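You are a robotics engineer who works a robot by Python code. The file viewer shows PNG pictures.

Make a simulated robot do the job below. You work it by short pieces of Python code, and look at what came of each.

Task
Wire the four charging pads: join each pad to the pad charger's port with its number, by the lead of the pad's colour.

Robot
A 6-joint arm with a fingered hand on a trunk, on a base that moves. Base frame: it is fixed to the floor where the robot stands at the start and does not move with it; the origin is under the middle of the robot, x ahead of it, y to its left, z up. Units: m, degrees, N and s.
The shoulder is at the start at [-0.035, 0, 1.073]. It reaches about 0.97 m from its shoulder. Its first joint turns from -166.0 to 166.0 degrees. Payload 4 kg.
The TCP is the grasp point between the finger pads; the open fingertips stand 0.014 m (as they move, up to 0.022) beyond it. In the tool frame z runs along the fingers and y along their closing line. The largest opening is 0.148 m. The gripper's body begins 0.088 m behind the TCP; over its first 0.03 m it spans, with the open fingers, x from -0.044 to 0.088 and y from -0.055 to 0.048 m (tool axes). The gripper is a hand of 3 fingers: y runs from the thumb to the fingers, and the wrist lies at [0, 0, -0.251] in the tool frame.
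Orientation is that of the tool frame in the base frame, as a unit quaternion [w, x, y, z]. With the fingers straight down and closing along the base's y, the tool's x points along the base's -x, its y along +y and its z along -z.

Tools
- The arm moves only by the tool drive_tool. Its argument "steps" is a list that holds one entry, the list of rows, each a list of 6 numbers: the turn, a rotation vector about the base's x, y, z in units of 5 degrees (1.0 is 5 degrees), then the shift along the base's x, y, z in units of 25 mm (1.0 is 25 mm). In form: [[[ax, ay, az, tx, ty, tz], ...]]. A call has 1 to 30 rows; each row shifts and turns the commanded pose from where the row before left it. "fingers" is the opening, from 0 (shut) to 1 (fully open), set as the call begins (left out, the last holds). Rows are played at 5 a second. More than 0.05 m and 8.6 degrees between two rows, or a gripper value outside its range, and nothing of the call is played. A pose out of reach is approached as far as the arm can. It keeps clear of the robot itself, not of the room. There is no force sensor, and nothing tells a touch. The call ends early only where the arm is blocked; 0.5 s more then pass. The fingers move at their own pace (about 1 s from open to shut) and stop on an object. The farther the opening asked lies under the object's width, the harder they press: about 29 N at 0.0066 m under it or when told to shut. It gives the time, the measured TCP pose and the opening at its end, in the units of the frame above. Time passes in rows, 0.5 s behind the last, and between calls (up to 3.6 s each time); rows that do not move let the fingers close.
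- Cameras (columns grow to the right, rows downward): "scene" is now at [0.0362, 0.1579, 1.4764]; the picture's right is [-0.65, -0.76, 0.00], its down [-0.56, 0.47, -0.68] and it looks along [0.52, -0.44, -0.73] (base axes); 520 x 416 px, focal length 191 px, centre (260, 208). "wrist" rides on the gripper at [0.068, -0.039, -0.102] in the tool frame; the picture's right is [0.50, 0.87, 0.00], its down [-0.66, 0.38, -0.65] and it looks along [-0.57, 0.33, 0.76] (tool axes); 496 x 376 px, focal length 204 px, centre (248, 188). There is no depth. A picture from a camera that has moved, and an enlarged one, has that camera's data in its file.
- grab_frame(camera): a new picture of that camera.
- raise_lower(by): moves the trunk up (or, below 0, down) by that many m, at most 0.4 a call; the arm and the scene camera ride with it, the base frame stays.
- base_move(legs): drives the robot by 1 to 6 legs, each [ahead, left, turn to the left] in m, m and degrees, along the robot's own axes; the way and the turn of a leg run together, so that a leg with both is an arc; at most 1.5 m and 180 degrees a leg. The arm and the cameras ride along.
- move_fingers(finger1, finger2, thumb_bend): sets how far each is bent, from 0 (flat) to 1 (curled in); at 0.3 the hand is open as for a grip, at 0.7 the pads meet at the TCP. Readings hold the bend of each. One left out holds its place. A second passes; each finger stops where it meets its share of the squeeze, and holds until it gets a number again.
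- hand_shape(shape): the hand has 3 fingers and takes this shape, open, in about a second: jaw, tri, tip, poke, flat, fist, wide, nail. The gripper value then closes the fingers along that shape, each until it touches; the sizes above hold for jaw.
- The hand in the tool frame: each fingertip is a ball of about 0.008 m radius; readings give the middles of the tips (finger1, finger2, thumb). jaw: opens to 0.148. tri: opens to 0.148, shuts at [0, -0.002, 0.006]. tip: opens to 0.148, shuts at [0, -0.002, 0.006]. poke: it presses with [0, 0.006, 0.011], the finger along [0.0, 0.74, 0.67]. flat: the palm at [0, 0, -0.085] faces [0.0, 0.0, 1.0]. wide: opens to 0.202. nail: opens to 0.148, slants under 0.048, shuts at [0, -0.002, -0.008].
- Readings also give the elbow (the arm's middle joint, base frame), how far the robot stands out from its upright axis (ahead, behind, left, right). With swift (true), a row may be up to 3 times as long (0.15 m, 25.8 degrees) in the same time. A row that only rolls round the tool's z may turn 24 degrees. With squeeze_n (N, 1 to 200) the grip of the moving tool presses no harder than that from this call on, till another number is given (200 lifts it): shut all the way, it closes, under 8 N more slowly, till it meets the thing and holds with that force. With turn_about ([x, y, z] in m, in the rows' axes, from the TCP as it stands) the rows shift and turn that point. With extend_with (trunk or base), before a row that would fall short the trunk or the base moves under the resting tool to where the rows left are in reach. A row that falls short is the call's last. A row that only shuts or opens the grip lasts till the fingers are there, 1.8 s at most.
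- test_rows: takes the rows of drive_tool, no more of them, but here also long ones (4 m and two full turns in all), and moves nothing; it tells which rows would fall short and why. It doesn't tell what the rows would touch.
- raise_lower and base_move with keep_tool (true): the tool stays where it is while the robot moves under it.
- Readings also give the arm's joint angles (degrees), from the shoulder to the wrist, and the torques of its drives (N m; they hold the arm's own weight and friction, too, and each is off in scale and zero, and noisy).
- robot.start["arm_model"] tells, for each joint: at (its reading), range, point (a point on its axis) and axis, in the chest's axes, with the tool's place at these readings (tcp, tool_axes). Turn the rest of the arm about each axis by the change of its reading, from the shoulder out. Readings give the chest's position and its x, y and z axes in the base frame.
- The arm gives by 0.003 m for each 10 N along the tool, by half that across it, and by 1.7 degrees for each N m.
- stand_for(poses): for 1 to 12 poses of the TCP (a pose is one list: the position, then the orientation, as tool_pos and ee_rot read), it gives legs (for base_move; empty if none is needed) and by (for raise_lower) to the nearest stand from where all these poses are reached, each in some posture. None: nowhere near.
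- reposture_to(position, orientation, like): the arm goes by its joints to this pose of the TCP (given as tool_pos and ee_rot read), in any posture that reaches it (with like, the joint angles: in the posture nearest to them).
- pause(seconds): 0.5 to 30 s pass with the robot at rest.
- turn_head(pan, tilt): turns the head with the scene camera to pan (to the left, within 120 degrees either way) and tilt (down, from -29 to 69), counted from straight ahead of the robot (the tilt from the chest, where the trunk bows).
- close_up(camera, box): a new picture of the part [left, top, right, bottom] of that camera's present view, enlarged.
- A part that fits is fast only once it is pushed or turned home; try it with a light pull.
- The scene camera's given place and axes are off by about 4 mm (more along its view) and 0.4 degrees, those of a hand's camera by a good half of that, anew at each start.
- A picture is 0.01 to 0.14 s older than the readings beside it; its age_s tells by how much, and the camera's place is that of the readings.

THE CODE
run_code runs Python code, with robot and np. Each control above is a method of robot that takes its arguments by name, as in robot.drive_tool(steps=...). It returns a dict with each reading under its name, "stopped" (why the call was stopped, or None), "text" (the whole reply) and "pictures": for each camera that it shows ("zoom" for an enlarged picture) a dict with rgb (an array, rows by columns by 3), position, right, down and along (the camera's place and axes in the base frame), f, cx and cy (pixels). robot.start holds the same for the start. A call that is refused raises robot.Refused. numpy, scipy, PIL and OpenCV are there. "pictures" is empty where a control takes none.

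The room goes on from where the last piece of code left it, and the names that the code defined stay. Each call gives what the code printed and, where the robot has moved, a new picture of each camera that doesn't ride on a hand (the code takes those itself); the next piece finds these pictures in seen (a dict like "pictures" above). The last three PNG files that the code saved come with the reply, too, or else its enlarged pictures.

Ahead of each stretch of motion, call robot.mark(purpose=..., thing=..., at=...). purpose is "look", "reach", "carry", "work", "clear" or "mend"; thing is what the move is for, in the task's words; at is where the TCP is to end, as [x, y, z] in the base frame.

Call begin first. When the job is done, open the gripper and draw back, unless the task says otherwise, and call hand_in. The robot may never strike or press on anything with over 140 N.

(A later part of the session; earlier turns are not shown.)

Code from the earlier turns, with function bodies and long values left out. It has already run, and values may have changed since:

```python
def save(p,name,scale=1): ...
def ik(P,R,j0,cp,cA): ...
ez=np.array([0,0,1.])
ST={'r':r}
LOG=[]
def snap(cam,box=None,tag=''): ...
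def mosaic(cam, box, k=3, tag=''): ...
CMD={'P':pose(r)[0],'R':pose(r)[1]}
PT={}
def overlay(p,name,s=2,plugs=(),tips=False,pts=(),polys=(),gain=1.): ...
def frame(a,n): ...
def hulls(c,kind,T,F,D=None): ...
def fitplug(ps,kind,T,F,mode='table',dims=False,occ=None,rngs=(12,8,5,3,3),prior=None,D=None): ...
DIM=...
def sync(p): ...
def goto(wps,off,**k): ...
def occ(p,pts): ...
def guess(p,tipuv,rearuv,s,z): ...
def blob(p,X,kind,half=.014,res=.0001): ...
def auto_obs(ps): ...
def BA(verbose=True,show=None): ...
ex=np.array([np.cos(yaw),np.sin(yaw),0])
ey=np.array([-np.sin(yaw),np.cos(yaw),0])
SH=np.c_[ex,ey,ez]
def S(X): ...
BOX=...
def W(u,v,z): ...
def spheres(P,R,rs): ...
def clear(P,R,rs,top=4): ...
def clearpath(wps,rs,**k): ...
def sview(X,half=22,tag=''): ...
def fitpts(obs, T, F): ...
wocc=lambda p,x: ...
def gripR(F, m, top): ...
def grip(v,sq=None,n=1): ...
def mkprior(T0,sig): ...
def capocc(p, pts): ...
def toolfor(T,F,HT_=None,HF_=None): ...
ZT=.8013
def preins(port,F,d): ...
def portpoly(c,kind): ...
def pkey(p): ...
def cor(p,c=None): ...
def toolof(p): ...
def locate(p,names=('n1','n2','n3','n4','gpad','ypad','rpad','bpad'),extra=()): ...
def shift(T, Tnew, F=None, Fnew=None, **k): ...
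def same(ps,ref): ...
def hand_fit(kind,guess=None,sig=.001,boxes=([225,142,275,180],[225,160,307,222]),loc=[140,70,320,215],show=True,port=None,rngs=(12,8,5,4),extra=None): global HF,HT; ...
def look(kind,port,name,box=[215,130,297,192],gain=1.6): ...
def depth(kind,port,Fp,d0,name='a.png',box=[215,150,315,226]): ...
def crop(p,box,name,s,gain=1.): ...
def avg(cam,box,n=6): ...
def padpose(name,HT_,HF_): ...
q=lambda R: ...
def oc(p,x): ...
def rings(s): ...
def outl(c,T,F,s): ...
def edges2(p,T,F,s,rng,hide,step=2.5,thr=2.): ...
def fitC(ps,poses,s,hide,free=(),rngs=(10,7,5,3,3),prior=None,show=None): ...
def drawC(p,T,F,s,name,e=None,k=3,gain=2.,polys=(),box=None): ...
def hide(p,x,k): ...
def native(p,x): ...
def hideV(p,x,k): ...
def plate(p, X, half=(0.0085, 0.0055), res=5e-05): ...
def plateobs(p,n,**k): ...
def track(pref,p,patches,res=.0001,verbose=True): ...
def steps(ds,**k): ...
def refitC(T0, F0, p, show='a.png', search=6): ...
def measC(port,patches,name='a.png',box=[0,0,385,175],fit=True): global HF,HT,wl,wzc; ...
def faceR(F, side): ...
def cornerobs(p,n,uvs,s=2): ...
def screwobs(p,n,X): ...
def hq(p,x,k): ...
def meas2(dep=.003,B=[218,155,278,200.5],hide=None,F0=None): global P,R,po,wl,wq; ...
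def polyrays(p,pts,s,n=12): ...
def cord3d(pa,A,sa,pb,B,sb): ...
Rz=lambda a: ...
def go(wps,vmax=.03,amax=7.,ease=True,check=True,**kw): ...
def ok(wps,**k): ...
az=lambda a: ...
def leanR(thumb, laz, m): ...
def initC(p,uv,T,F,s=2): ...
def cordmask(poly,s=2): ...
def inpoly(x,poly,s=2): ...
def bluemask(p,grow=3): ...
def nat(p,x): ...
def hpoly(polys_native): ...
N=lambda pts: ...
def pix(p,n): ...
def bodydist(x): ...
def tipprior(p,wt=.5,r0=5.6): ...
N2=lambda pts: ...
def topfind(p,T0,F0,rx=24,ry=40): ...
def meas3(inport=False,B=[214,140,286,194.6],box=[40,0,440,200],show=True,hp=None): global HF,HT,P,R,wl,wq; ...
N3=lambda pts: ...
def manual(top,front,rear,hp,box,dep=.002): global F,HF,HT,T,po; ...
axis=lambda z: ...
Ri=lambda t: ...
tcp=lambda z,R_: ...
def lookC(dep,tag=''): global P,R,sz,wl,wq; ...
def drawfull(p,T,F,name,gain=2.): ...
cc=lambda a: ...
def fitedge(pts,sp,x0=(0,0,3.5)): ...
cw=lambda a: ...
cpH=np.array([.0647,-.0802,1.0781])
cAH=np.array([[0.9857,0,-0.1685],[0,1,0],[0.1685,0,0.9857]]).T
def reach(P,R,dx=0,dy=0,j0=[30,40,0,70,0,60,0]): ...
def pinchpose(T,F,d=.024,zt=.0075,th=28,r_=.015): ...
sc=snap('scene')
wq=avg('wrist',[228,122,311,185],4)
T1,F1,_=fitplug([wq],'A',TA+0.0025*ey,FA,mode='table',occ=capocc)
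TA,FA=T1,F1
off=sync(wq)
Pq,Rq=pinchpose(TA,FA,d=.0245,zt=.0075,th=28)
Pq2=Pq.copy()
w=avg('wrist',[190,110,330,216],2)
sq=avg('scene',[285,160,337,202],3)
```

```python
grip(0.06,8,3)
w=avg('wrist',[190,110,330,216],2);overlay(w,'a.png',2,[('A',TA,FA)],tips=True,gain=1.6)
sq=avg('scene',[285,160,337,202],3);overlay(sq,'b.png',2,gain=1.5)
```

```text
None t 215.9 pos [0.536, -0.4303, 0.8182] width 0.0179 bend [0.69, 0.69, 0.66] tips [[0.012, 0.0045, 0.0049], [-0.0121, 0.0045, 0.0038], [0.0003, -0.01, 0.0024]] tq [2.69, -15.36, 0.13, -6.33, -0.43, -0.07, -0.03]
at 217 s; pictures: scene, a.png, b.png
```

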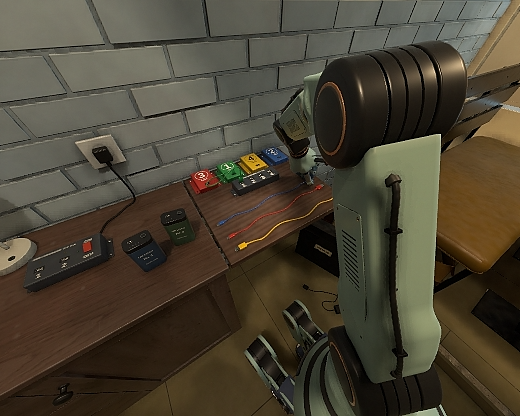

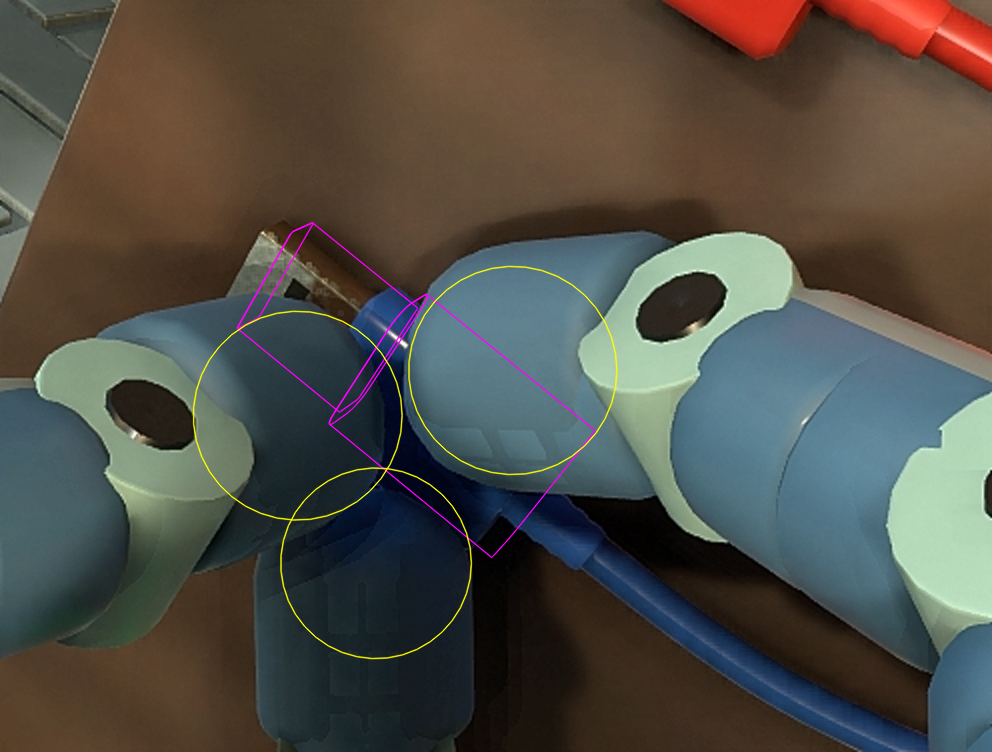

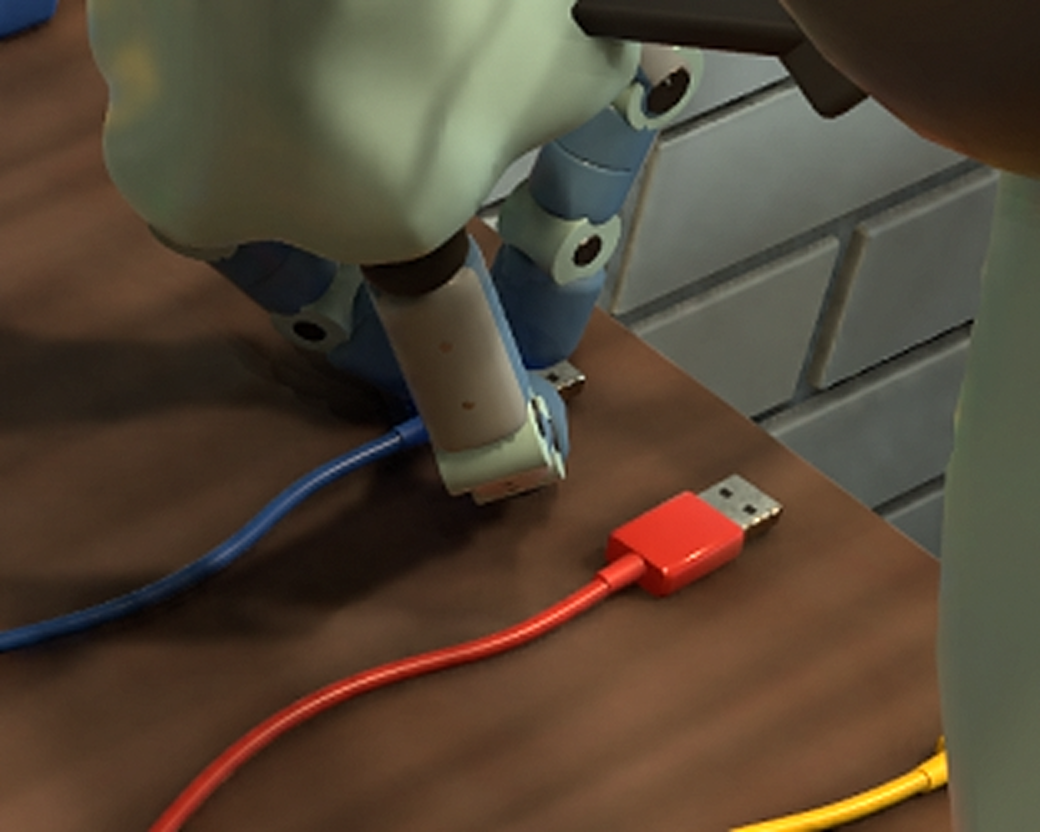

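```python
robot.mark(purpose="carry",thing="blue lead, large plug",at=[float(x) for x in CMD['P']-ey*.12])
steps([ez*.003-ey*.001,ez*.004-ey*.004,ez*.003-ey*.008])
w=avg('wrist',[190,110,330,216],2);overlay(w,'a.png',2,tips=True,gain=1.6)
sq=avg('scene',[285,160,337,202],3);overlay(sq,'b.png',2,gain=1.5)
```

```text
None t 217.6 [0.5345, -0.4444, 0.8272] tq [2.52, -15.78, 0.23, -6.67, -0.37, -0.22, -0.06] tips [[0.012, 0.0045, 0.0049], [-0.0121, 0.0045, 0.0038], [0.0003, -0.01, 0.0024]]
at 218 s; pictures: scene, a.png, b.png
```

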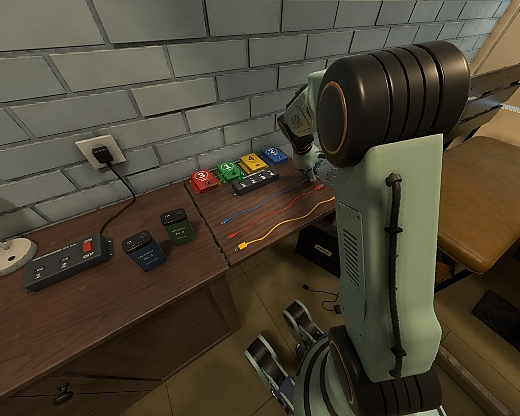

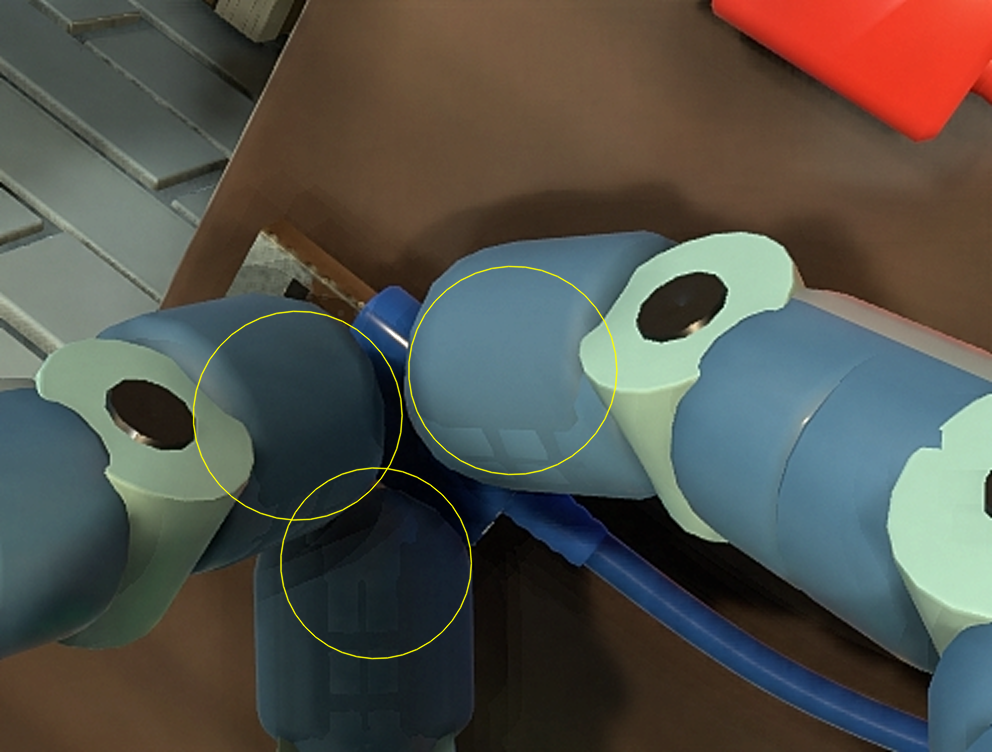

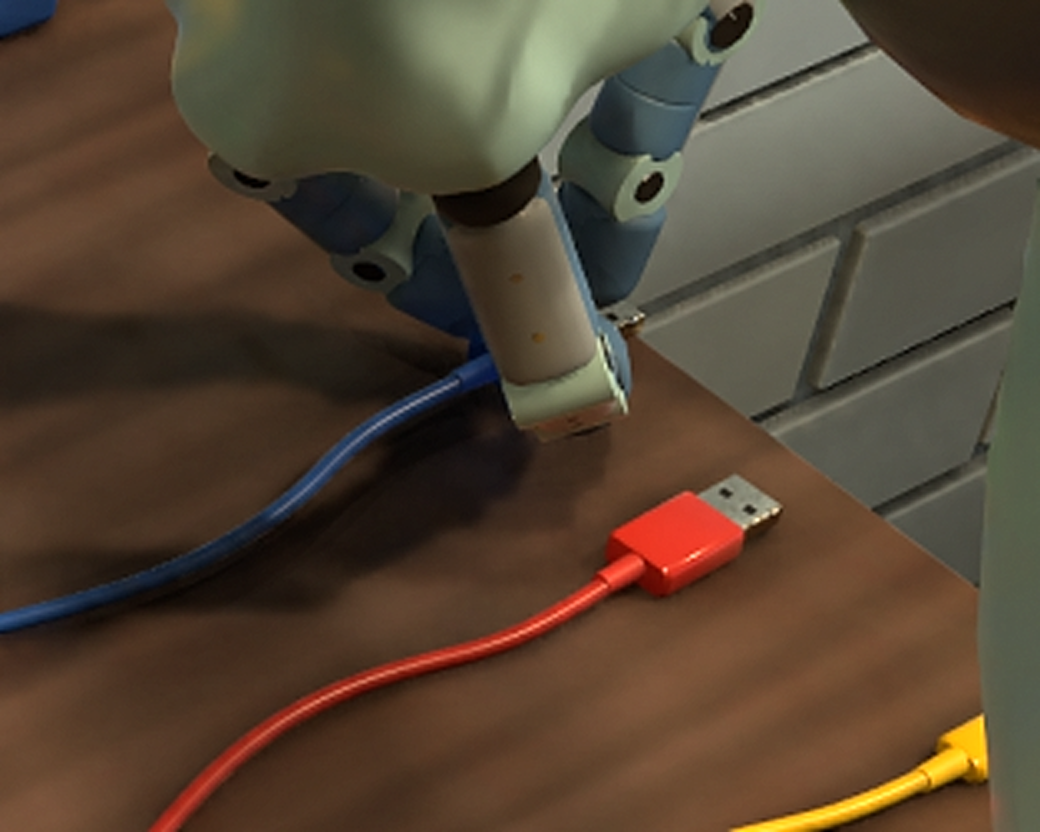

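```python
last=None
for i,p in enumerate(LOG):
    if 't' not in p or 'R' not in p: continue
    if last is not None and abs(p['t']-last)<.01: continue
    last=p['t']
    if p['t']<130:
        R=SH.T@p['R'];print(i,p['t'],S(p['P']).round(4),'z',R[:,2].round(2),'thumb',(-R[:,1]).round(2),'tips',p['tips'][:,:2].round(4).tolist())
```

```text
0.02  0.77 -0.64] thumb [-0.02  0.64  0.77] tips [[0.0161, 0.009], [-0.0158, 0.0092], [-0.0004, 0.0115]]
48 16.8 [0.6246 0.0099 0.8181] z [-0.02  0.77 -0.64] thumb [-0.01  0.64  0.77] tips [[0.0101, 0.0026], [-0.0093, 0.0041], [0.0006, 0.0117]]
51 18.1 [0.6224 0.0097 0.838 ] z [-0.02  0.77 -0.64] thumb [-0.01  0.64  0.77] tips [[0.0085, 0.0024], [-0.0076, 0.0037], [0.0006, 0.0117]]
56 20.4 [0.6242 0.0082 0.8206] z [-0.02  0.77 -0.64] thumb [-0.01  0.64  0.77] tips [[0.012, 0.0061], [-0.0152, 0.0078], [0.0006, 0.0117]]
59 22.4 [0.6235 0.0096 0.8179] z [-0.02  0.77 -0.64] thumb [-0.02  0.64  0.77] tips [[0.0093, 0.0055], [-0.009, 0.0063], [0.0001, 0.0109]]
60 23.7 [0.6233 0.0081 0.8367] z [-0.02  0.76 -0.64] thumb [-0.01  0.64  0.76] tips [[0.0068, 0.0019], [-0.0084, -0.0043], [0.0001, 0.0123]]
67 26.0 [0.624  0.0088 0.8211] z [-0.02  0.76 -0.64] thumb [-0.01  0.64  0.76] tips [[0.0169, 0.0084], [-0.0155, 0.0089], [0.0001, 0.0123]]
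70 28.7 [0.6225 0.0187 0.8169] z [ 0.05  0.77 -0.64] thumb [0.04 0.64 0.77] tips [[0.013, 0.0056], [-0.013, 0.0061], [-0.0003, 0.0123]]
71 30.0 [0.6229 0.0206 0.8175] z [ 0.05  0.77 -0.64] thumb [0.04 0.64 0.77] tips [[0.0122, 0.0072], [-0.0102, 0.008], [-0.0004, 0.0122]]
74 31.5 [0.6219 0.02   0.8445] z [ 0.05  0.77 -0.64] thumb [0.04 0.64 0.77] tips [[0.0102, 0.0061], [-0.0105, 0.0048], [-0.0004, 0.0122]]
76 33.7 [0.6213 0.0203 0.8228] z [ 0.05  0.77 -0.64] thumb [0.04 0.64 0.77] tips [[0.0158, 0.0089], [-0.015, 0.0077], [-0.0002, 0.0107]]
77 35.5 [0.6223 0.019  0.8181] z [ 0.05  0.77 -0.64] thumb [0.04 0.64 0.77] tips [[0.0112, 0.0062], [-0.0103, 0.0064], [0.0001, 0.0116]]
78 37.0 [0.6213 0.0184 0.8408] z [ 0.05  0.77 -0.64] thumb [0.04 0.64 0.77] tips [[0.0066, 0.0097], [-0.0089, 0.0129], [-0.0003, 0.0106]]
80 45.0 [ 0.4854 -0.2708  0.9017] z [ 0.   -0.46 -0.89] thumb [-0.   -0.89  0.46] tips [[0.0226, 0.0126], [-0.0227, 0.0129], [0.0007, 0.0109]]
84 46.9 [ 0.623  -0.3328  0.9011] z [ 0.   -0.46 -0.89] thumb [-0.   -0.89  0.46] tips [[0.0226, 0.0126], [-0.0227, 0.0129], [0.0008, 0.0121]]
93 48.4 [ 0.6376 -0.3441  0.8251] z [ 0.02 -0.47 -0.88] thumb [ 0.02 -0.88  0.47] tips [[0.0226, 0.0126], [-0.0227, 0.0129], [0.0008, 0.0121]]
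94 51.8 [ 0.6369 -0.3444  0.8199] z [ 0.02 -0.47 -0.88] thumb [ 0.02 -0.88  0.47] tips [[0.015, 0.0059], [-0.0105, 0.0028], [-0.0001, 0.012]]
95 53.9 [ 0.6374 -0.418   0.8273] z [ 0.02 -0.47 -0.88] thumb [ 0.02 -0.88  0.47] tips [[0.0109, 0.0111], [-0.0058, 0.0025], [-0.0001, 0.012]]
98 57.1 [ 0.635  -0.4592  0.8079] z [ 0.02 -0.47 -0.88] thumb [ 0.02 -0.88  0.47] tips [[0.0229, 0.0129], [-0.0227, 0.0136], [-0.0007, 0.0123]]
107 59.2 [ 0.6434 -0.4415  0.8009] z [-0.01 -0.3  -0.95] thumb [-0.03 -0.95  0.3 ] tips [[0.0206, 0.0122], [-0.021, 0.0123], [-0.0004, -0.0243]]
109 60.3 [ 0.6414 -0.4456  0.7818] z [-0.01 -0.3  -0.95] thumb [-0.03 -0.95  0.3 ] tips [[0.0211, 0.0087], [-0.021, 0.0123], [-0.0004, -0.0243]]
110 61.8 [ 0.6409 -0.4441  0.7806] z [-0.01 -0.31 -0.95] thumb [-0.03 -0.95  0.31] tips [[0.0089, 0.0032], [-0.0091, 0.0024], [0.0004, -0.0061]]
112 63.0 [ 0.643  -0.4446  0.7778] z [-0.03 -0.22 -0.98] thumb [-0.02 -0.98  0.22] tips [[0.0147, 0.0088], [-0.0153, 0.0095], [0.0004, -0.0163]]
113 65.7 [ 0.6424 -0.4451  0.7764] z [-0.03 -0.22 -0.98] thumb [-0.02 -0.98  0.22] tips [[0.0063, 0.0038], [-0.0057, 0.0045], [0.0001, -0.0067]]
119 71.3 [ 0.6424 -0.4452  0.7764] z [-0.03 -0.22 -0.98] thumb [-0.02 -0.98  0.22] tips [[0.0184, 0.0103], [-0.0188, 0.0103], [-0.0001, -0.0206]]
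122 72.4 [ 0.6424 -0.4512  0.757 ] z [-0.03 -0.14 -0.99] thumb [ 0.03 -0.99  0.14] tips [[0.0145, 0.0083], [-0.0139, 0.0085], [-0.001, -0.0181]]
126 74.8 [ 0.645  -0.4513  0.742 ] z [-0.01 -0.1  -1.  ] thumb [ 0.06 -0.99  0.09] tips [[0.0234, 0.0133], [-0.0229, 0.0131], [-0.0001, -0.0268]]
127 76.5 [ 0.6451 -0.4513  0.7419] z [-0.01 -0.1  -1.  ] thumb [ 0.06 -0.99  0.09] tips [[0.0099, 0.0045], [-0.0088, 0.0046], [0.0007, -0.0096]]
130 81.3 [ 0.6001 -0.1898  1.14  ] z [-0.02  0.11 -0.99] thumb [ 0.01 -0.99 -0.11] tips [[0.0096, 0.0042], [-0.0088, 0.0043], [0.0007, -0.0096]]
140 91.5 [ 0.6764 -0.1323  0.8751] z [-0.01  0.3  -0.95] thumb [-0.04 -0.95 -0.3 ] tips [[0.009, 0.0059], [-0.0088, 0.0043], [0.0007, -0.0096]]
147 92.8 [ 0.6846 -0.1253  0.8668] z [-0.02  0.31 -0.95] thumb [-0.03 -0.95 -0.31] tips [[0.009, 0.0059], [-0.0088, 0.0043], [0.0007, -0.0096]]
164 94.0 [ 0.6855 -0.1251  0.8629] z [-0.02  0.31 -0.95] thumb [-0.03 -0.95 -0.3 ] tips [[0.009, 0.0059], [-0.0088, 0.0043], [0.0007, -0.0096]]
168 94.7 [ 0.6852 -0.1271  0.8615] z [-0.02  0.31 -0.95] thumb [-0.03 -0.95 -0.31] tips [[0.009, 0.0059], [-0.0091, 0.0059], [0.0, -0.0077]]
171 95.8 [ 0.685  -0.1261  0.8568] z [-0.02  0.31 -0.95] thumb [-0.03 -0.95 -0.31] tips [[0.0101, 0.0031], [-0.0092, 0.0041], [-0.0004, -0.0081]]
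177 96.7 [ 0.6854 -0.1264  0.8554] z [-0.02  0.31 -0.95] thumb [-0.03 -0.95 -0.3 ] tips [[0.0096, 0.0049], [-0.009, 0.0051], [0.0003, -0.0072]]
180 97.6 [ 0.6853 -0.1268  0.8536] z [-0.02  0.31 -0.95] thumb [-0.03 -0.95 -0.31] tips [[0.0096, 0.0049], [-0.009, 0.0051], [0.0003, -0.0072]]
183 98.4 [ 0.6843 -0.1254  0.8513] z [-0.02  0.31 -0.95] thumb [-0.03 -0.95 -0.31] tips [[0.008, 0.0042], [-0.0082, 0.0049], [0.0001, -0.0072]]
186 99.2 [ 0.6847 -0.1266  0.847 ] z [-0.02  0.31 -0.95] thumb [-0.03 -0.95 -0.31] tips [[0.008, 0.0042], [-0.0082, 0.0049], [0.0003, -0.0051]]
192 100.3 [ 0.6845 -0.1252  0.8517] z [-0.02  0.31 -0.95] thumb [-0.03 -0.95 -0.31] tips [[0.0122, 0.0074], [-0.0129, 0.0065], [0.0002, -0.0112]]
195 102.5 [ 0.6856 -0.125   0.8482] z [-0.02  0.31 -0.95] thumb [-0.02 -0.95 -0.31] tips [[0.0096, 0.004], [-0.0093, 0.0036], [-0.0006, -0.0076]]
198 103.7 [ 0.6846 -0.1249  0.852 ] z [-0.03  0.31 -0.95] thumb [-0.02 -0.95 -0.3 ] tips [[0.0096, 0.004], [-0.0087, 0.0032], [0.0004, -0.01]]
203 105.8 [ 0.6856 -0.1448  0.9373] z [-0.03  0.31 -0.95] thumb [-0.02 -0.95 -0.3 ] tips [[0.0213, 0.0123], [-0.0213, 0.0118], [-0.0005, -0.0248]]
205 109.1 [ 0.4049 -0.11    0.8701] z [-0.14  0.   -0.99] thumb [-0.99 -0.    0.14] tips [[0.0213, 0.0123], [-0.0213, 0.0118], [-0.0005, -0.0248]]
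214 112.5 [ 0.406  -0.1108  0.8707] z [-0.14  0.   -0.99] thumb [-0.99 -0.    0.14] tips [[0.0213, 0.0123], [-0.0213, 0.0118], [-0.0005, -0.0248]]
215 114.2 [ 0.4073 -0.0992  0.8225] z [ 0.24 -0.03 -0.97] thumb [-0.97  0.11 -0.24] tips [[0.0143, 0.008], [-0.0156, 0.0091], [0.0002, -0.0174]]
219 115.3 [ 0.4143 -0.0974  0.7956] z [ 0.24 -0.03 -0.97] thumb [-0.96  0.1  -0.24] tips [[0.0149, 0.0092], [-0.0165, 0.0079], [0.0002, -0.0174]]
223 116.4 [ 0.4121 -0.0987  0.7935] z [ 0.24 -0.03 -0.97] thumb [-0.96  0.1  -0.24] tips [[0.0088, 0.004], [-0.0087, 0.0037], [0.0004, -0.0086]]
225 120.7 [ 0.7585 -0.131   0.8644] z [ 0.    0.23 -0.97] thumb [ 0.   -0.97 -0.23] tips [[0.0075, 0.0031], [-0.0092, 0.0027], [0.0005, -0.0072]]
233 122.2 [ 0.7561 -0.131   0.8467] z [-0.01  0.2  -0.98] thumb [ 0.02 -0.98 -0.2 ] tips [[0.0075, 0.0031], [-0.0092, 0.0027], [0.0005, -0.0072]]
236 123.0 [ 0.757  -0.13    0.8427] z [-0.01  0.19 -0.98] thumb [ 0.02 -0.98 -0.19] tips [[0.0075, 0.0031], [-0.0092, 0.0027], [0.0005, -0.0072]]
239 123.9 [ 0.7576 -0.1315  0.8409] z [-0.01  0.2  -0.98] thumb [ 0.02 -0.98 -0.2 ] tips [[0.0076, 0.0017], [-0.0081, 0.0037], [0.0003, -0.0068]]
245 124.7 [ 0.7566 -0.1314  0.8388] z [-0.01  0.2  -0.98] thumb [ 0.02 -0.98 -0.2 ] tips [[0.0076, 0.0017], [-0.0077, 0.0025], [0.0003, -0.0068]]
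248 125.3 [ 0.7581 -0.1316  0.8363] z [-0.    0.2  -0.98] thumb [ 0.02 -0.98 -0.2 ] tips [[0.0069, 0.0019], [-0.0077, 0.0025], [0.0003, -0.005]]
251 126.0 [ 0.7567 -0.1311  0.8377] z [-0.    0.2  -0.98] thumb [ 0.02 -0.98 -0.2 ] tips [[0.0081, 0.0014], [-0.0081, 0.0013], [0.0003, -0.005]]
254 127.1 [ 0.7569 -0.1275  0.8435] z [ 0.    0.07 -1.  ] thumb [-0.01 -1.   -0.07] tips [[0.0124, 0.0047], [-0.0131, 0.0046], [-0.0001, -0.0105]]
258 129.1 [ 0.758  -0.1312  0.8366] z [ 0.    0.07 -1.  ] thumb [-0.01 -1.   -0.07] tips [[0.0067, -0.0015], [-0.0073, -0.0007], [-0.0001, -0.0027]]
at 218 s; pictures: none, as the robot has not moved
```

```python
print(cpH,cAH,ST['r']['chest position'])
cpL=np.array(ST['r']['chest position']);cAL=np.array(ST['r']['chest axes']).T
for pn in ['p2','p3']:
  for th,laz,m in [(0,0,20),(0,0,10),(0,0,0),(330,0,20),(330,330,20),(300,300,20),(270,270,18),(270,315,25),(270,0,20),(30,0,20)]:
    R=leanR(th,laz,m);o=[]
    for h in (.012,.06,.2):
        P=PT[pn]+ez*h
        j0=[20,40,0,70,0,80,-100+(th-270)%360*1.0]
        j,e=ik(P,R,j0,cpH,cAH);j2,e2=ik(P,R,j0,cpL,cAL);o.append((j.round(0).astype(int).tolist(),round(e,2),'L',int(j2[5]),round(e2,2)))
    print(pn,th,laz,m,o[0],o[1][1:],o[2][1:],clear(PT[pn]+ez*.016,R,[.011]*3,2))
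```

```text
[ 0.0647 -0.0802  1.0781] [[ 0.9857  0.      0.1685]
 [ 0.      1.      0.    ]
 [-0.1685  0.      0.9857]] [0.0846, -0.0808, 0.8772]
p2 0 0 20 ([16, 53, 0, 56, 0, 82, 172], np.float64(0.0), 'L', 102, np.float64(0.0)) (np.float64(0.0), 'L', 111, np.float64(0.0)) (np.float64(0.0), 'L', 114, np.float64(0.26)) [(np.float64(-3.1), 'dj1', 'gA'), (np.float64(-0.1), 'tip2', 'charger')]
p2 0 0 10 ([16, 45, 0, 71, 1, 65, 171], np.float64(0.0), 'L', 86, np.float64(0.0)) (np.float64(0.0), 'L', 94, np.float64(0.0)) (np.float64(0.0), 'L', 114, np.float64(0.1)) [(np.float64(-1.7), 'dj1', 'gA'), (np.float64(1.4), 'l1', 'gA')]
p2 0 0 0 ([17, 38, 0, 84, 4, 49, 168], np.float64(0.0), 'L', 72, np.float64(0.0)) (np.float64(0.0), 'L', 79, np.float64(0.0)) (np.float64(0.0), 'L', 106, np.float64(0.0)) [(np.float64(0.1), 'dj1', 'gA'), (np.float64(3.4), 'tip0', 'charger')]
p2 330 0 20 ([16, 53, 0, 56, 0, 82, -158], np.float64(0.0), 'L', 102, np.float64(0.0)) (np.float64(0.0), 'L', 111, np.float64(0.0)) (np.float64(0.0), 'L', 114, np.float64(0.26)) [(np.float64(-7.0), 'dj1', 'gA'), (np.float64(-4.0), 'l1', 'gA')]
p2 330 330 20 ([20, 52, 0, 58, 9, 80, -165], np.float64(0.0), 'L', 101, np.float64(0.0)) (np.float64(0.0), 'L', 109, np.float64(0.0)) (np.float64(0.0), 'L', 114, np.float64(0.25)) [(np.float64(-4.0), 'dj1', 'gA'), (np.float64(-0.1), 'tip2', 'charger')]
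p2 300 300 20 ([23, 48, 0, 66, 19, 72, -144], np.float64(0.0), 'L', 93, np.float64(0.0)) (np.float64(0.0), 'L', 100, np.float64(0.0)) (np.float64(0.0), 'L', 114, np.float64(0.14)) [(np.float64(-0.1), 'tip2', 'charger'), (np.float64(3.8), 'cap2', 'charger')]
p2 270 270 18 ([24, 42, 0, 79, 25, 58, -122], np.float64(0.0), 'L', 79, np.float64(0.0)) (np.float64(0.0), 'L', 86, np.float64(0.0)) (np.float64(0.0), 'L', 112, np.float64(0.0)) [(np.float64(0.2), 'tip2', 'charger'), (np.float64(4.4), 'cap2', 'charger')]
p2 270 315 25 ([22, 55, 0, 54, 16, 84, -110], np.float64(0.0), 'L', 104, np.float64(0.0)) (np.float64(0.0), 'L', 112, np.float64(0.0)) (np.float64(0.0), 'L', 114, np.float64(0.27)) [(np.float64(0.6), 'tip2', 'charger'), (np.float64(2.7), 'tip1', 'charger')]
p2 270 0 20 ([16, 53, 0, 56, 0, 82, -98], np.float64(0.0), 'L', 102, np.float64(0.0)) (np.float64(0.0), 'L', 111, np.float64(0.0)) (np.float64(0.0), 'L', 114, np.float64(0.26)) [(np.float64(0.4), 'tip1', 'charger'), (np.float64(3.7), 'tip2', 'charger')]
p2 30 0 20 ([16, 53, 0, 56, 0, 82, 142], np.float64(0.0), 'L', 102, np.float64(0.0)) (np.float64(0.0), 'L', 111, np.float64(0.0)) (np.float64(0.0), 'L', 114, np.float64(0.26)) [(np.float64(0.4), 'tip2', 'charger'), (np.float64(3.7), 'tip0', 'charger')]
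p3 0 0 20 ([19, 54, 0, 53, -1, 83, 168], np.float64(0.0), 'L', 103, np.float64(0.0)) (np.float64(0.0), 'L', 113, np.float64(0.0)) (np.float64(0.0), 'L', 114, np.float64(0.28)) [(np.float64(-0.1), 'tip2', 'charger'), (np.float64(3.8), 'cap2', 'charger')]
p3 0 0 10 ([20, 46, 0, 69, 1, 66, 167], np.float64(0.0), 'L', 87, np.float64(0.0)) (np.float64(0.0), 'L', 95, np.float64(0.0)) (np.float64(0.0), 'L', 114, np.float64(0.12)) [(np.float64(1.5), 'tip2', 'charger'), (np.float64(4.4), 'tip0', 'charger')]
p3 0 0 0 ([21, 39, 0, 82, 5, 50, 164], np.float64(0.0), 'L', 73, np.float64(0.0)) (np.float64(0.0), 'L', 80, np.float64(0.0)) (np.float64(0.0), 'L', 108, np.float64(0.0)) [(np.float64(3.4), 'tip0', 'charger'), (np.float64(3.4), 'tip1', 'charger')]
p3 330 0 20 ([19, 54, 0, 53, -1, 83, -162], np.float64(0.0), 'L', 103, np.float64(0.0)) (np.float64(0.0), 'L', 113, np.float64(0.0)) (np.float64(0.0), 'L', 114, np.float64(0.28)) [(np.float64(0.4), 'tip2', 'charger'), (np.float64(3.7), 'tip1', 'charger')]
p3 330 330 20 ([23, 54, 0, 54, 9, 83, -168], np.float64(0.0), 'L', 103, np.float64(0.0)) (np.float64(0.0), 'L', 112, np.float64(0.0)) (np.float64(0.0), 'L', 114, np.float64(0.27)) [(np.float64(-0.1), 'tip2', 'charger'), (np.float64(3.8), 'cap2', 'charger')]
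p3 300 300 20 ([26, 50, 0, 62, 18, 75, -146], np.float64(0.0), 'L', 95, np.float64(0.0)) (np.float64(0.0), 'L', 103, np.float64(0.0)) (np.float64(0.0), 'L', 114, np.float64(0.18)) [(np.float64(-0.1), 'tip2', 'charger'), (np.float64(3.8), 'cap2', 'charger')]
p3 270 270 18 ([28, 44, 0, 75, 25, 61, -124], np.float64(0.0), 'L', 82, np.float64(0.0)) (np.float64(0.0), 'L', 89, np.float64(0.0)) (np.float64(0.0), 'L', 114, np.float64(0.02)) [(np.float64(0.2), 'tip2', 'charger'), (np.float64(4.4), 'cap2', 'charger')]
p3 270 315 25 ([26, 57, 0, 49, 15, 88, -112], np.float64(0.0), 'L', 108, np.float64(0.0)) (np.float64(0.0), 'L', 114, np.float64(0.02)) (np.float64(0.0), 'L', 114, np.float64(0.3)) [(np.float64(0.6), 'tip2', 'charger'), (np.float64(2.7), 'tip1', 'charger')]
p3 270 0 20 ([19, 54, 0, 53, -1, 83, -102], np.float64(0.0), 'L', 103, np.float64(0.0)) (np.float64(0.0), 'L', 113, np.float64(0.0)) (np.float64(0.0), 'L', 114, np.float64(0.28)) [(np.float64(0.4), 'tip1', 'charger'), (np.float64(3.7), 'tip2', 'charger')]
p3 30 0 20 ([19, 54, 0, 53, -1, 83, 138], np.float64(0.0), 'L', 103, np.float64(0.0)) (np.float64(0.0), 'L', 113, np.float64(0.0)) (np.float64(0.0), 'L', 114, np.float64(0.28)) [(np.float64(0.4), 'tip2', 'charger'), (np.float64(3.7), 'tip0', 'charger')]
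at 218 s; pictures: none, as the robot has not moved
```

```python
wq=snap('wrist');off=sync(wq);P0,R0=toolof(wq)
HT=R0.T@(TA+FA[:,2]*.003-(Pq));HF=R0.T@FA
print(HT,S(P0+R0@HT))
def platpose(u,out,z,pitch):
    a=-ey*np.cos(np.radians(pitch))-ez*np.sin(np.radians(pitch));n=np.cross(ex,a);n=n*np.sign(n[2])
    F=frame(a,n);G=W(u,-.405-out,ZT+z);return toolfor(G+a*.0245,F)
uA=.586
wps=[platpose(uA,.015,.014,6),platpose(uA,.045,.003,18),platpose(uA,.062,-.02,30)]
for P,R in wps: print(S(P),SH.T@R[:,2],clear(P,R,[.013,.013,.01],2))
print(clearpath([(P+off[0],off[1]@R) for P,R in wps],[.013,.013,.01],vmax=.015),ok(wps,vmax=.015))
```

```text
[ 0.     -0.015   0.0223] [ 0.5876 -0.3939  0.8152]
[ 0.586  -0.4221  0.8278] [-0.0002 -0.3757 -0.9267] [(np.float64(15.7), 'tip0', 'shelf'), (np.float64(15.7), 'tip1', 'shelf')]
[ 0.586  -0.4547  0.8161] [-0.0002 -0.1748 -0.9846] [(np.float64(30.4), 'dj0', 'shelf'), (np.float64(30.4), 'dj1', 'shelf')]
[ 0.586  -0.474   0.7918] [-0.0002  0.0337 -0.9994] [(np.float64(43.7), 'dj0', 'shelf'), (np.float64(43.7), 'dj1', 'shelf')]
[(np.float64(11.3), 'tip0', 'shelf', 0), (np.float64(11.4), 'tip0', 'shelf', 1), (np.float64(11.5), 'tip0', 'shelf', 2)] every row is in reach
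at 220 s; pictures: scene
```

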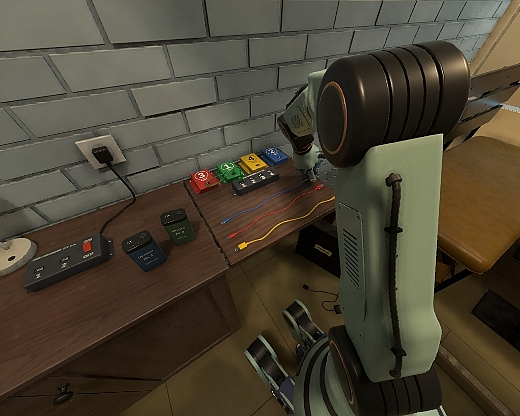

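```python
robot.mark(purpose="carry",thing="blue lead, large plug",at=[float(x) for x in wps[-1][0]])
goto(wps,off,vmax=.018,amax=6)
w=snap('wrist');overlay(w,'a.png',2,tips=True,gain=1.5)
sq=mosaic('scene',[200,140,350,260],6);save(sq,'b.png')
```

```text
rows 8 t 222.5 pos [ 0.5186 -0.5477  0.7913] err mm [-0.2 -0.5 -0.9] deg [-0.47  0.21  0.03] j [53.6, 34.3, 0.0, 65.8, 13.1, 73.2, -139.0] tq [4.5, -21.27, 0.44, -6.81, -0.04, -0.19, 0.04] bend [0.69, 0.69, 0.66] tips [[0.012, 0.0045, 0.0049], [-0.0121, 0.0045, 0.0038], [0.0003, -0.01, 0.0024]]
at 223 s; pictures: scene, a.png, b.png
```

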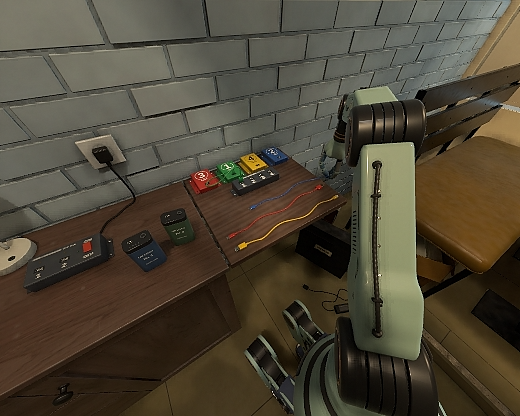

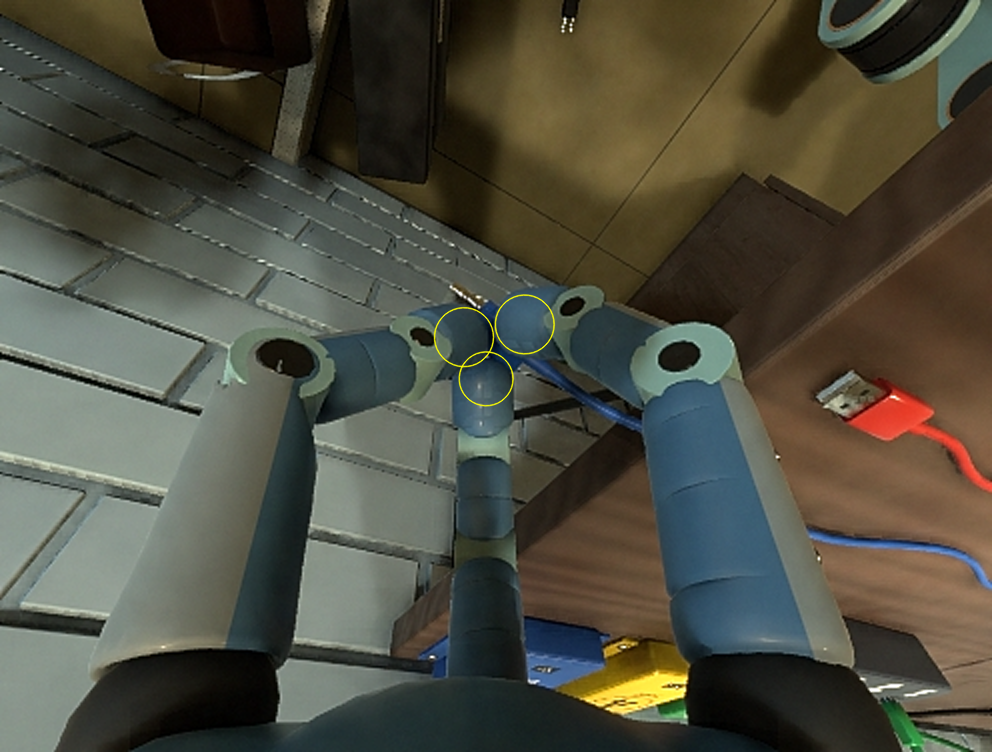

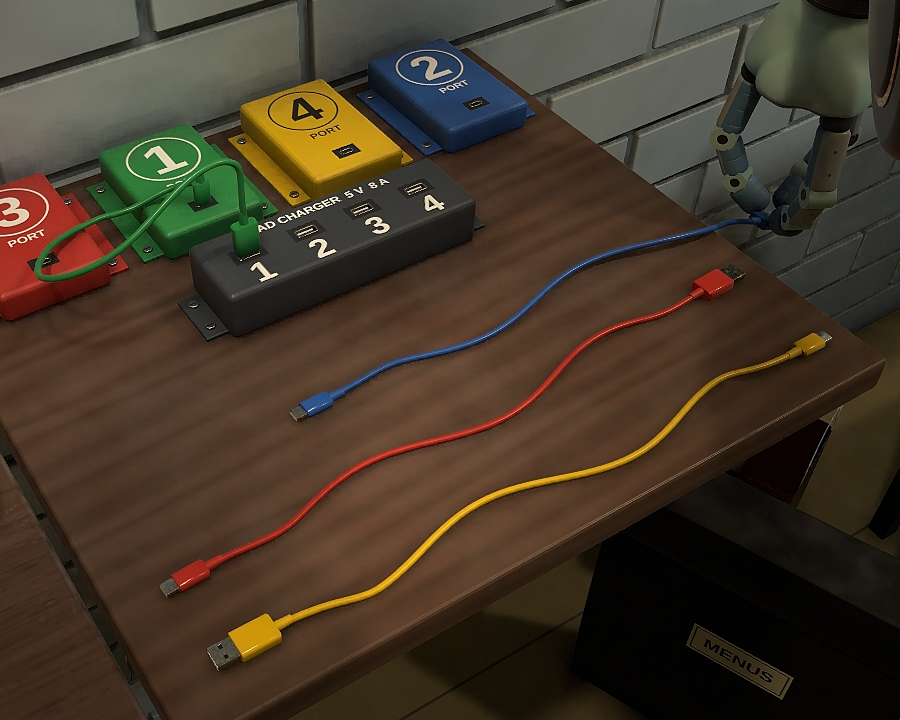

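```python
robot.mark(purpose="clear",thing="blue lead, large plug",at=[float(x) for x in CMD['P']])
grip(0.25,8,3)
w=avg('wrist',[180,90,346,216],2);overlay(w,'a.png',2,tips=True,gain=1.8)
sq=avg('scene',[300,155,352,197],3);overlay(sq,'b.png',2,gain=1.8)
```

```text
None t 224.6 pos [0.5186, -0.5478, 0.7914] width 0.0368 bend [0.6, 0.6, 0.6] tips [[0.0231, 0.0128, 0.0066], [-0.0233, 0.0127, 0.0059], [-0.0004, -0.0266, 0.0053]] tq [4.82, -20.8, 0.08, -7.36, 0.0, -0.09, 0.01]
at 225 s; pictures: scene, a.png, b.png
```

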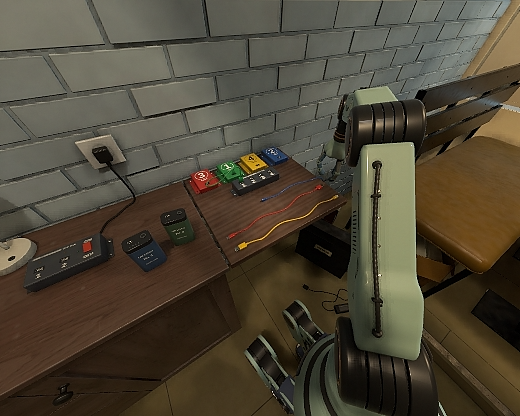

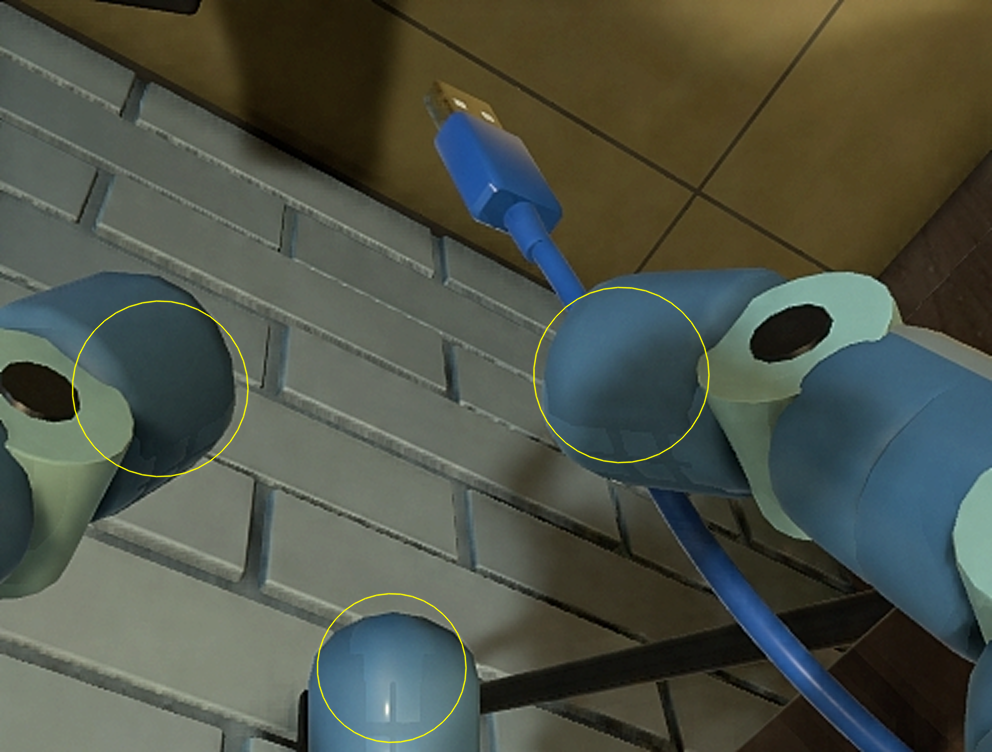

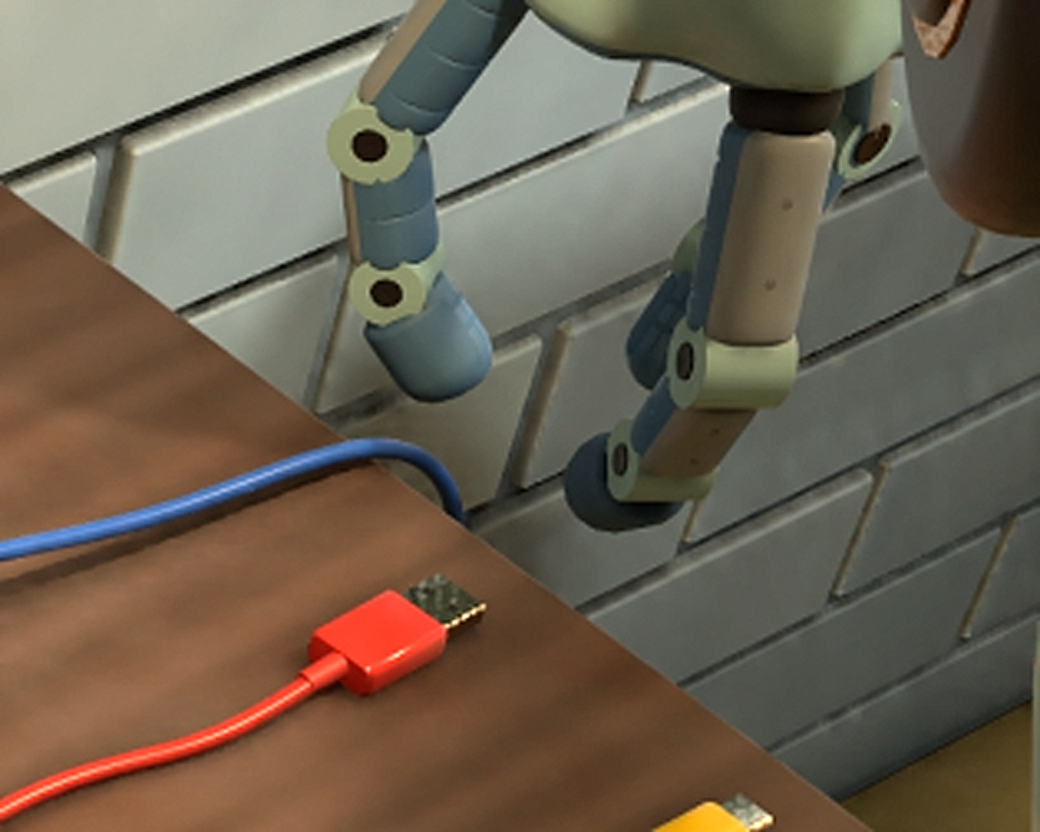

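```python
wq=avg('wrist',[238,98,293,140],5);save(wq,'a.png',2);crop(wq,[0,0,496,376],'a.png',2,2.0)
sq=mosaic('scene',[200,140,350,260],6);save(sq,'b.png')
```

```text
at 225 s; pictures: a.png, b.png
```

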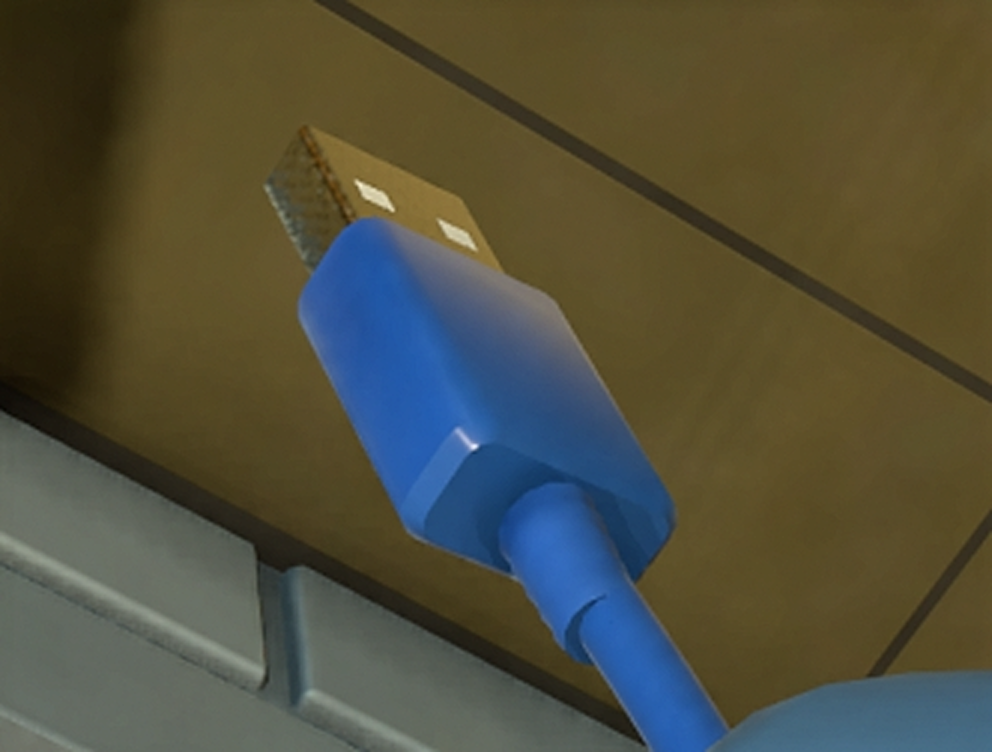

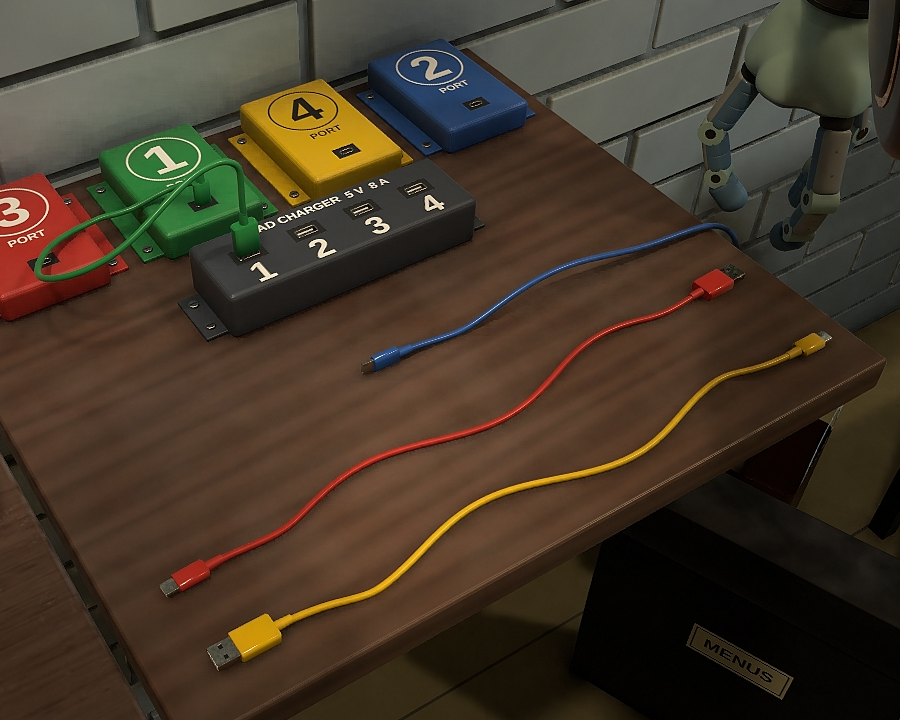

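```python
T0=W(.586,-.445,.70);F0=frame(-ez-ey*.15,-ex)
obs=[(wq,np.array(uv)/2,X) for uv,X in [((305,125),(.0059,.0022,0)),((460,197),(-.0059,.0022,0)),((265,185),(.0059,-.0022,0)),((548,522),(0,0,-.0326)),((472,440),(.0068,.0031,-.0326)),((672,515),(-.0068,.0031,-.0326)),((412,530),(.0068,-.0031,-.0326))]]
T1,F1=fitpts(obs,T0,F0)
T1,F1,_=fitplug([wq],'A',T1,F1,mode='free',occ=capocc,rngs=(10,8,5,4))
print(S(T1),SH.T@F1)
overlay(wq,'a.png',2,[('A',T1,F1)],gain=2.)
sq=avg('scene',[300,160,352,202],3);overlay(sq,'b.png',2,[('A',T1,F1)],pts=[T1-F1[:,2]*d for d in (.04,.05,.06,.07,.08)],gain=1.8)
```

```text
pts fit [ 0.5139 -0.5324  0.6727] a [-0.0904 -0.2978 -0.9503] n [-0.9883  0.1447  0.0487] res mm [-0.1 -0.1  0.2 -0.1 -0.1  0.2 -0.3  0.1  0.3 -0.2 -0.1  0.   0.   0.1]
fit [ 0.5117 -0.5338  0.6804] a [-0.0508 -0.2548 -0.9656] n [-0.9915  0.1289  0.0182] med res 0.3 n 228 
[ 0.5783 -0.4608  0.6804] [[ 0.0089 -0.9998 -0.0164]
 [-0.9658 -0.0044 -0.2593]
 [ 0.2592  0.0182 -0.9656]]
at 225 s; pictures: a.png, b.png
```

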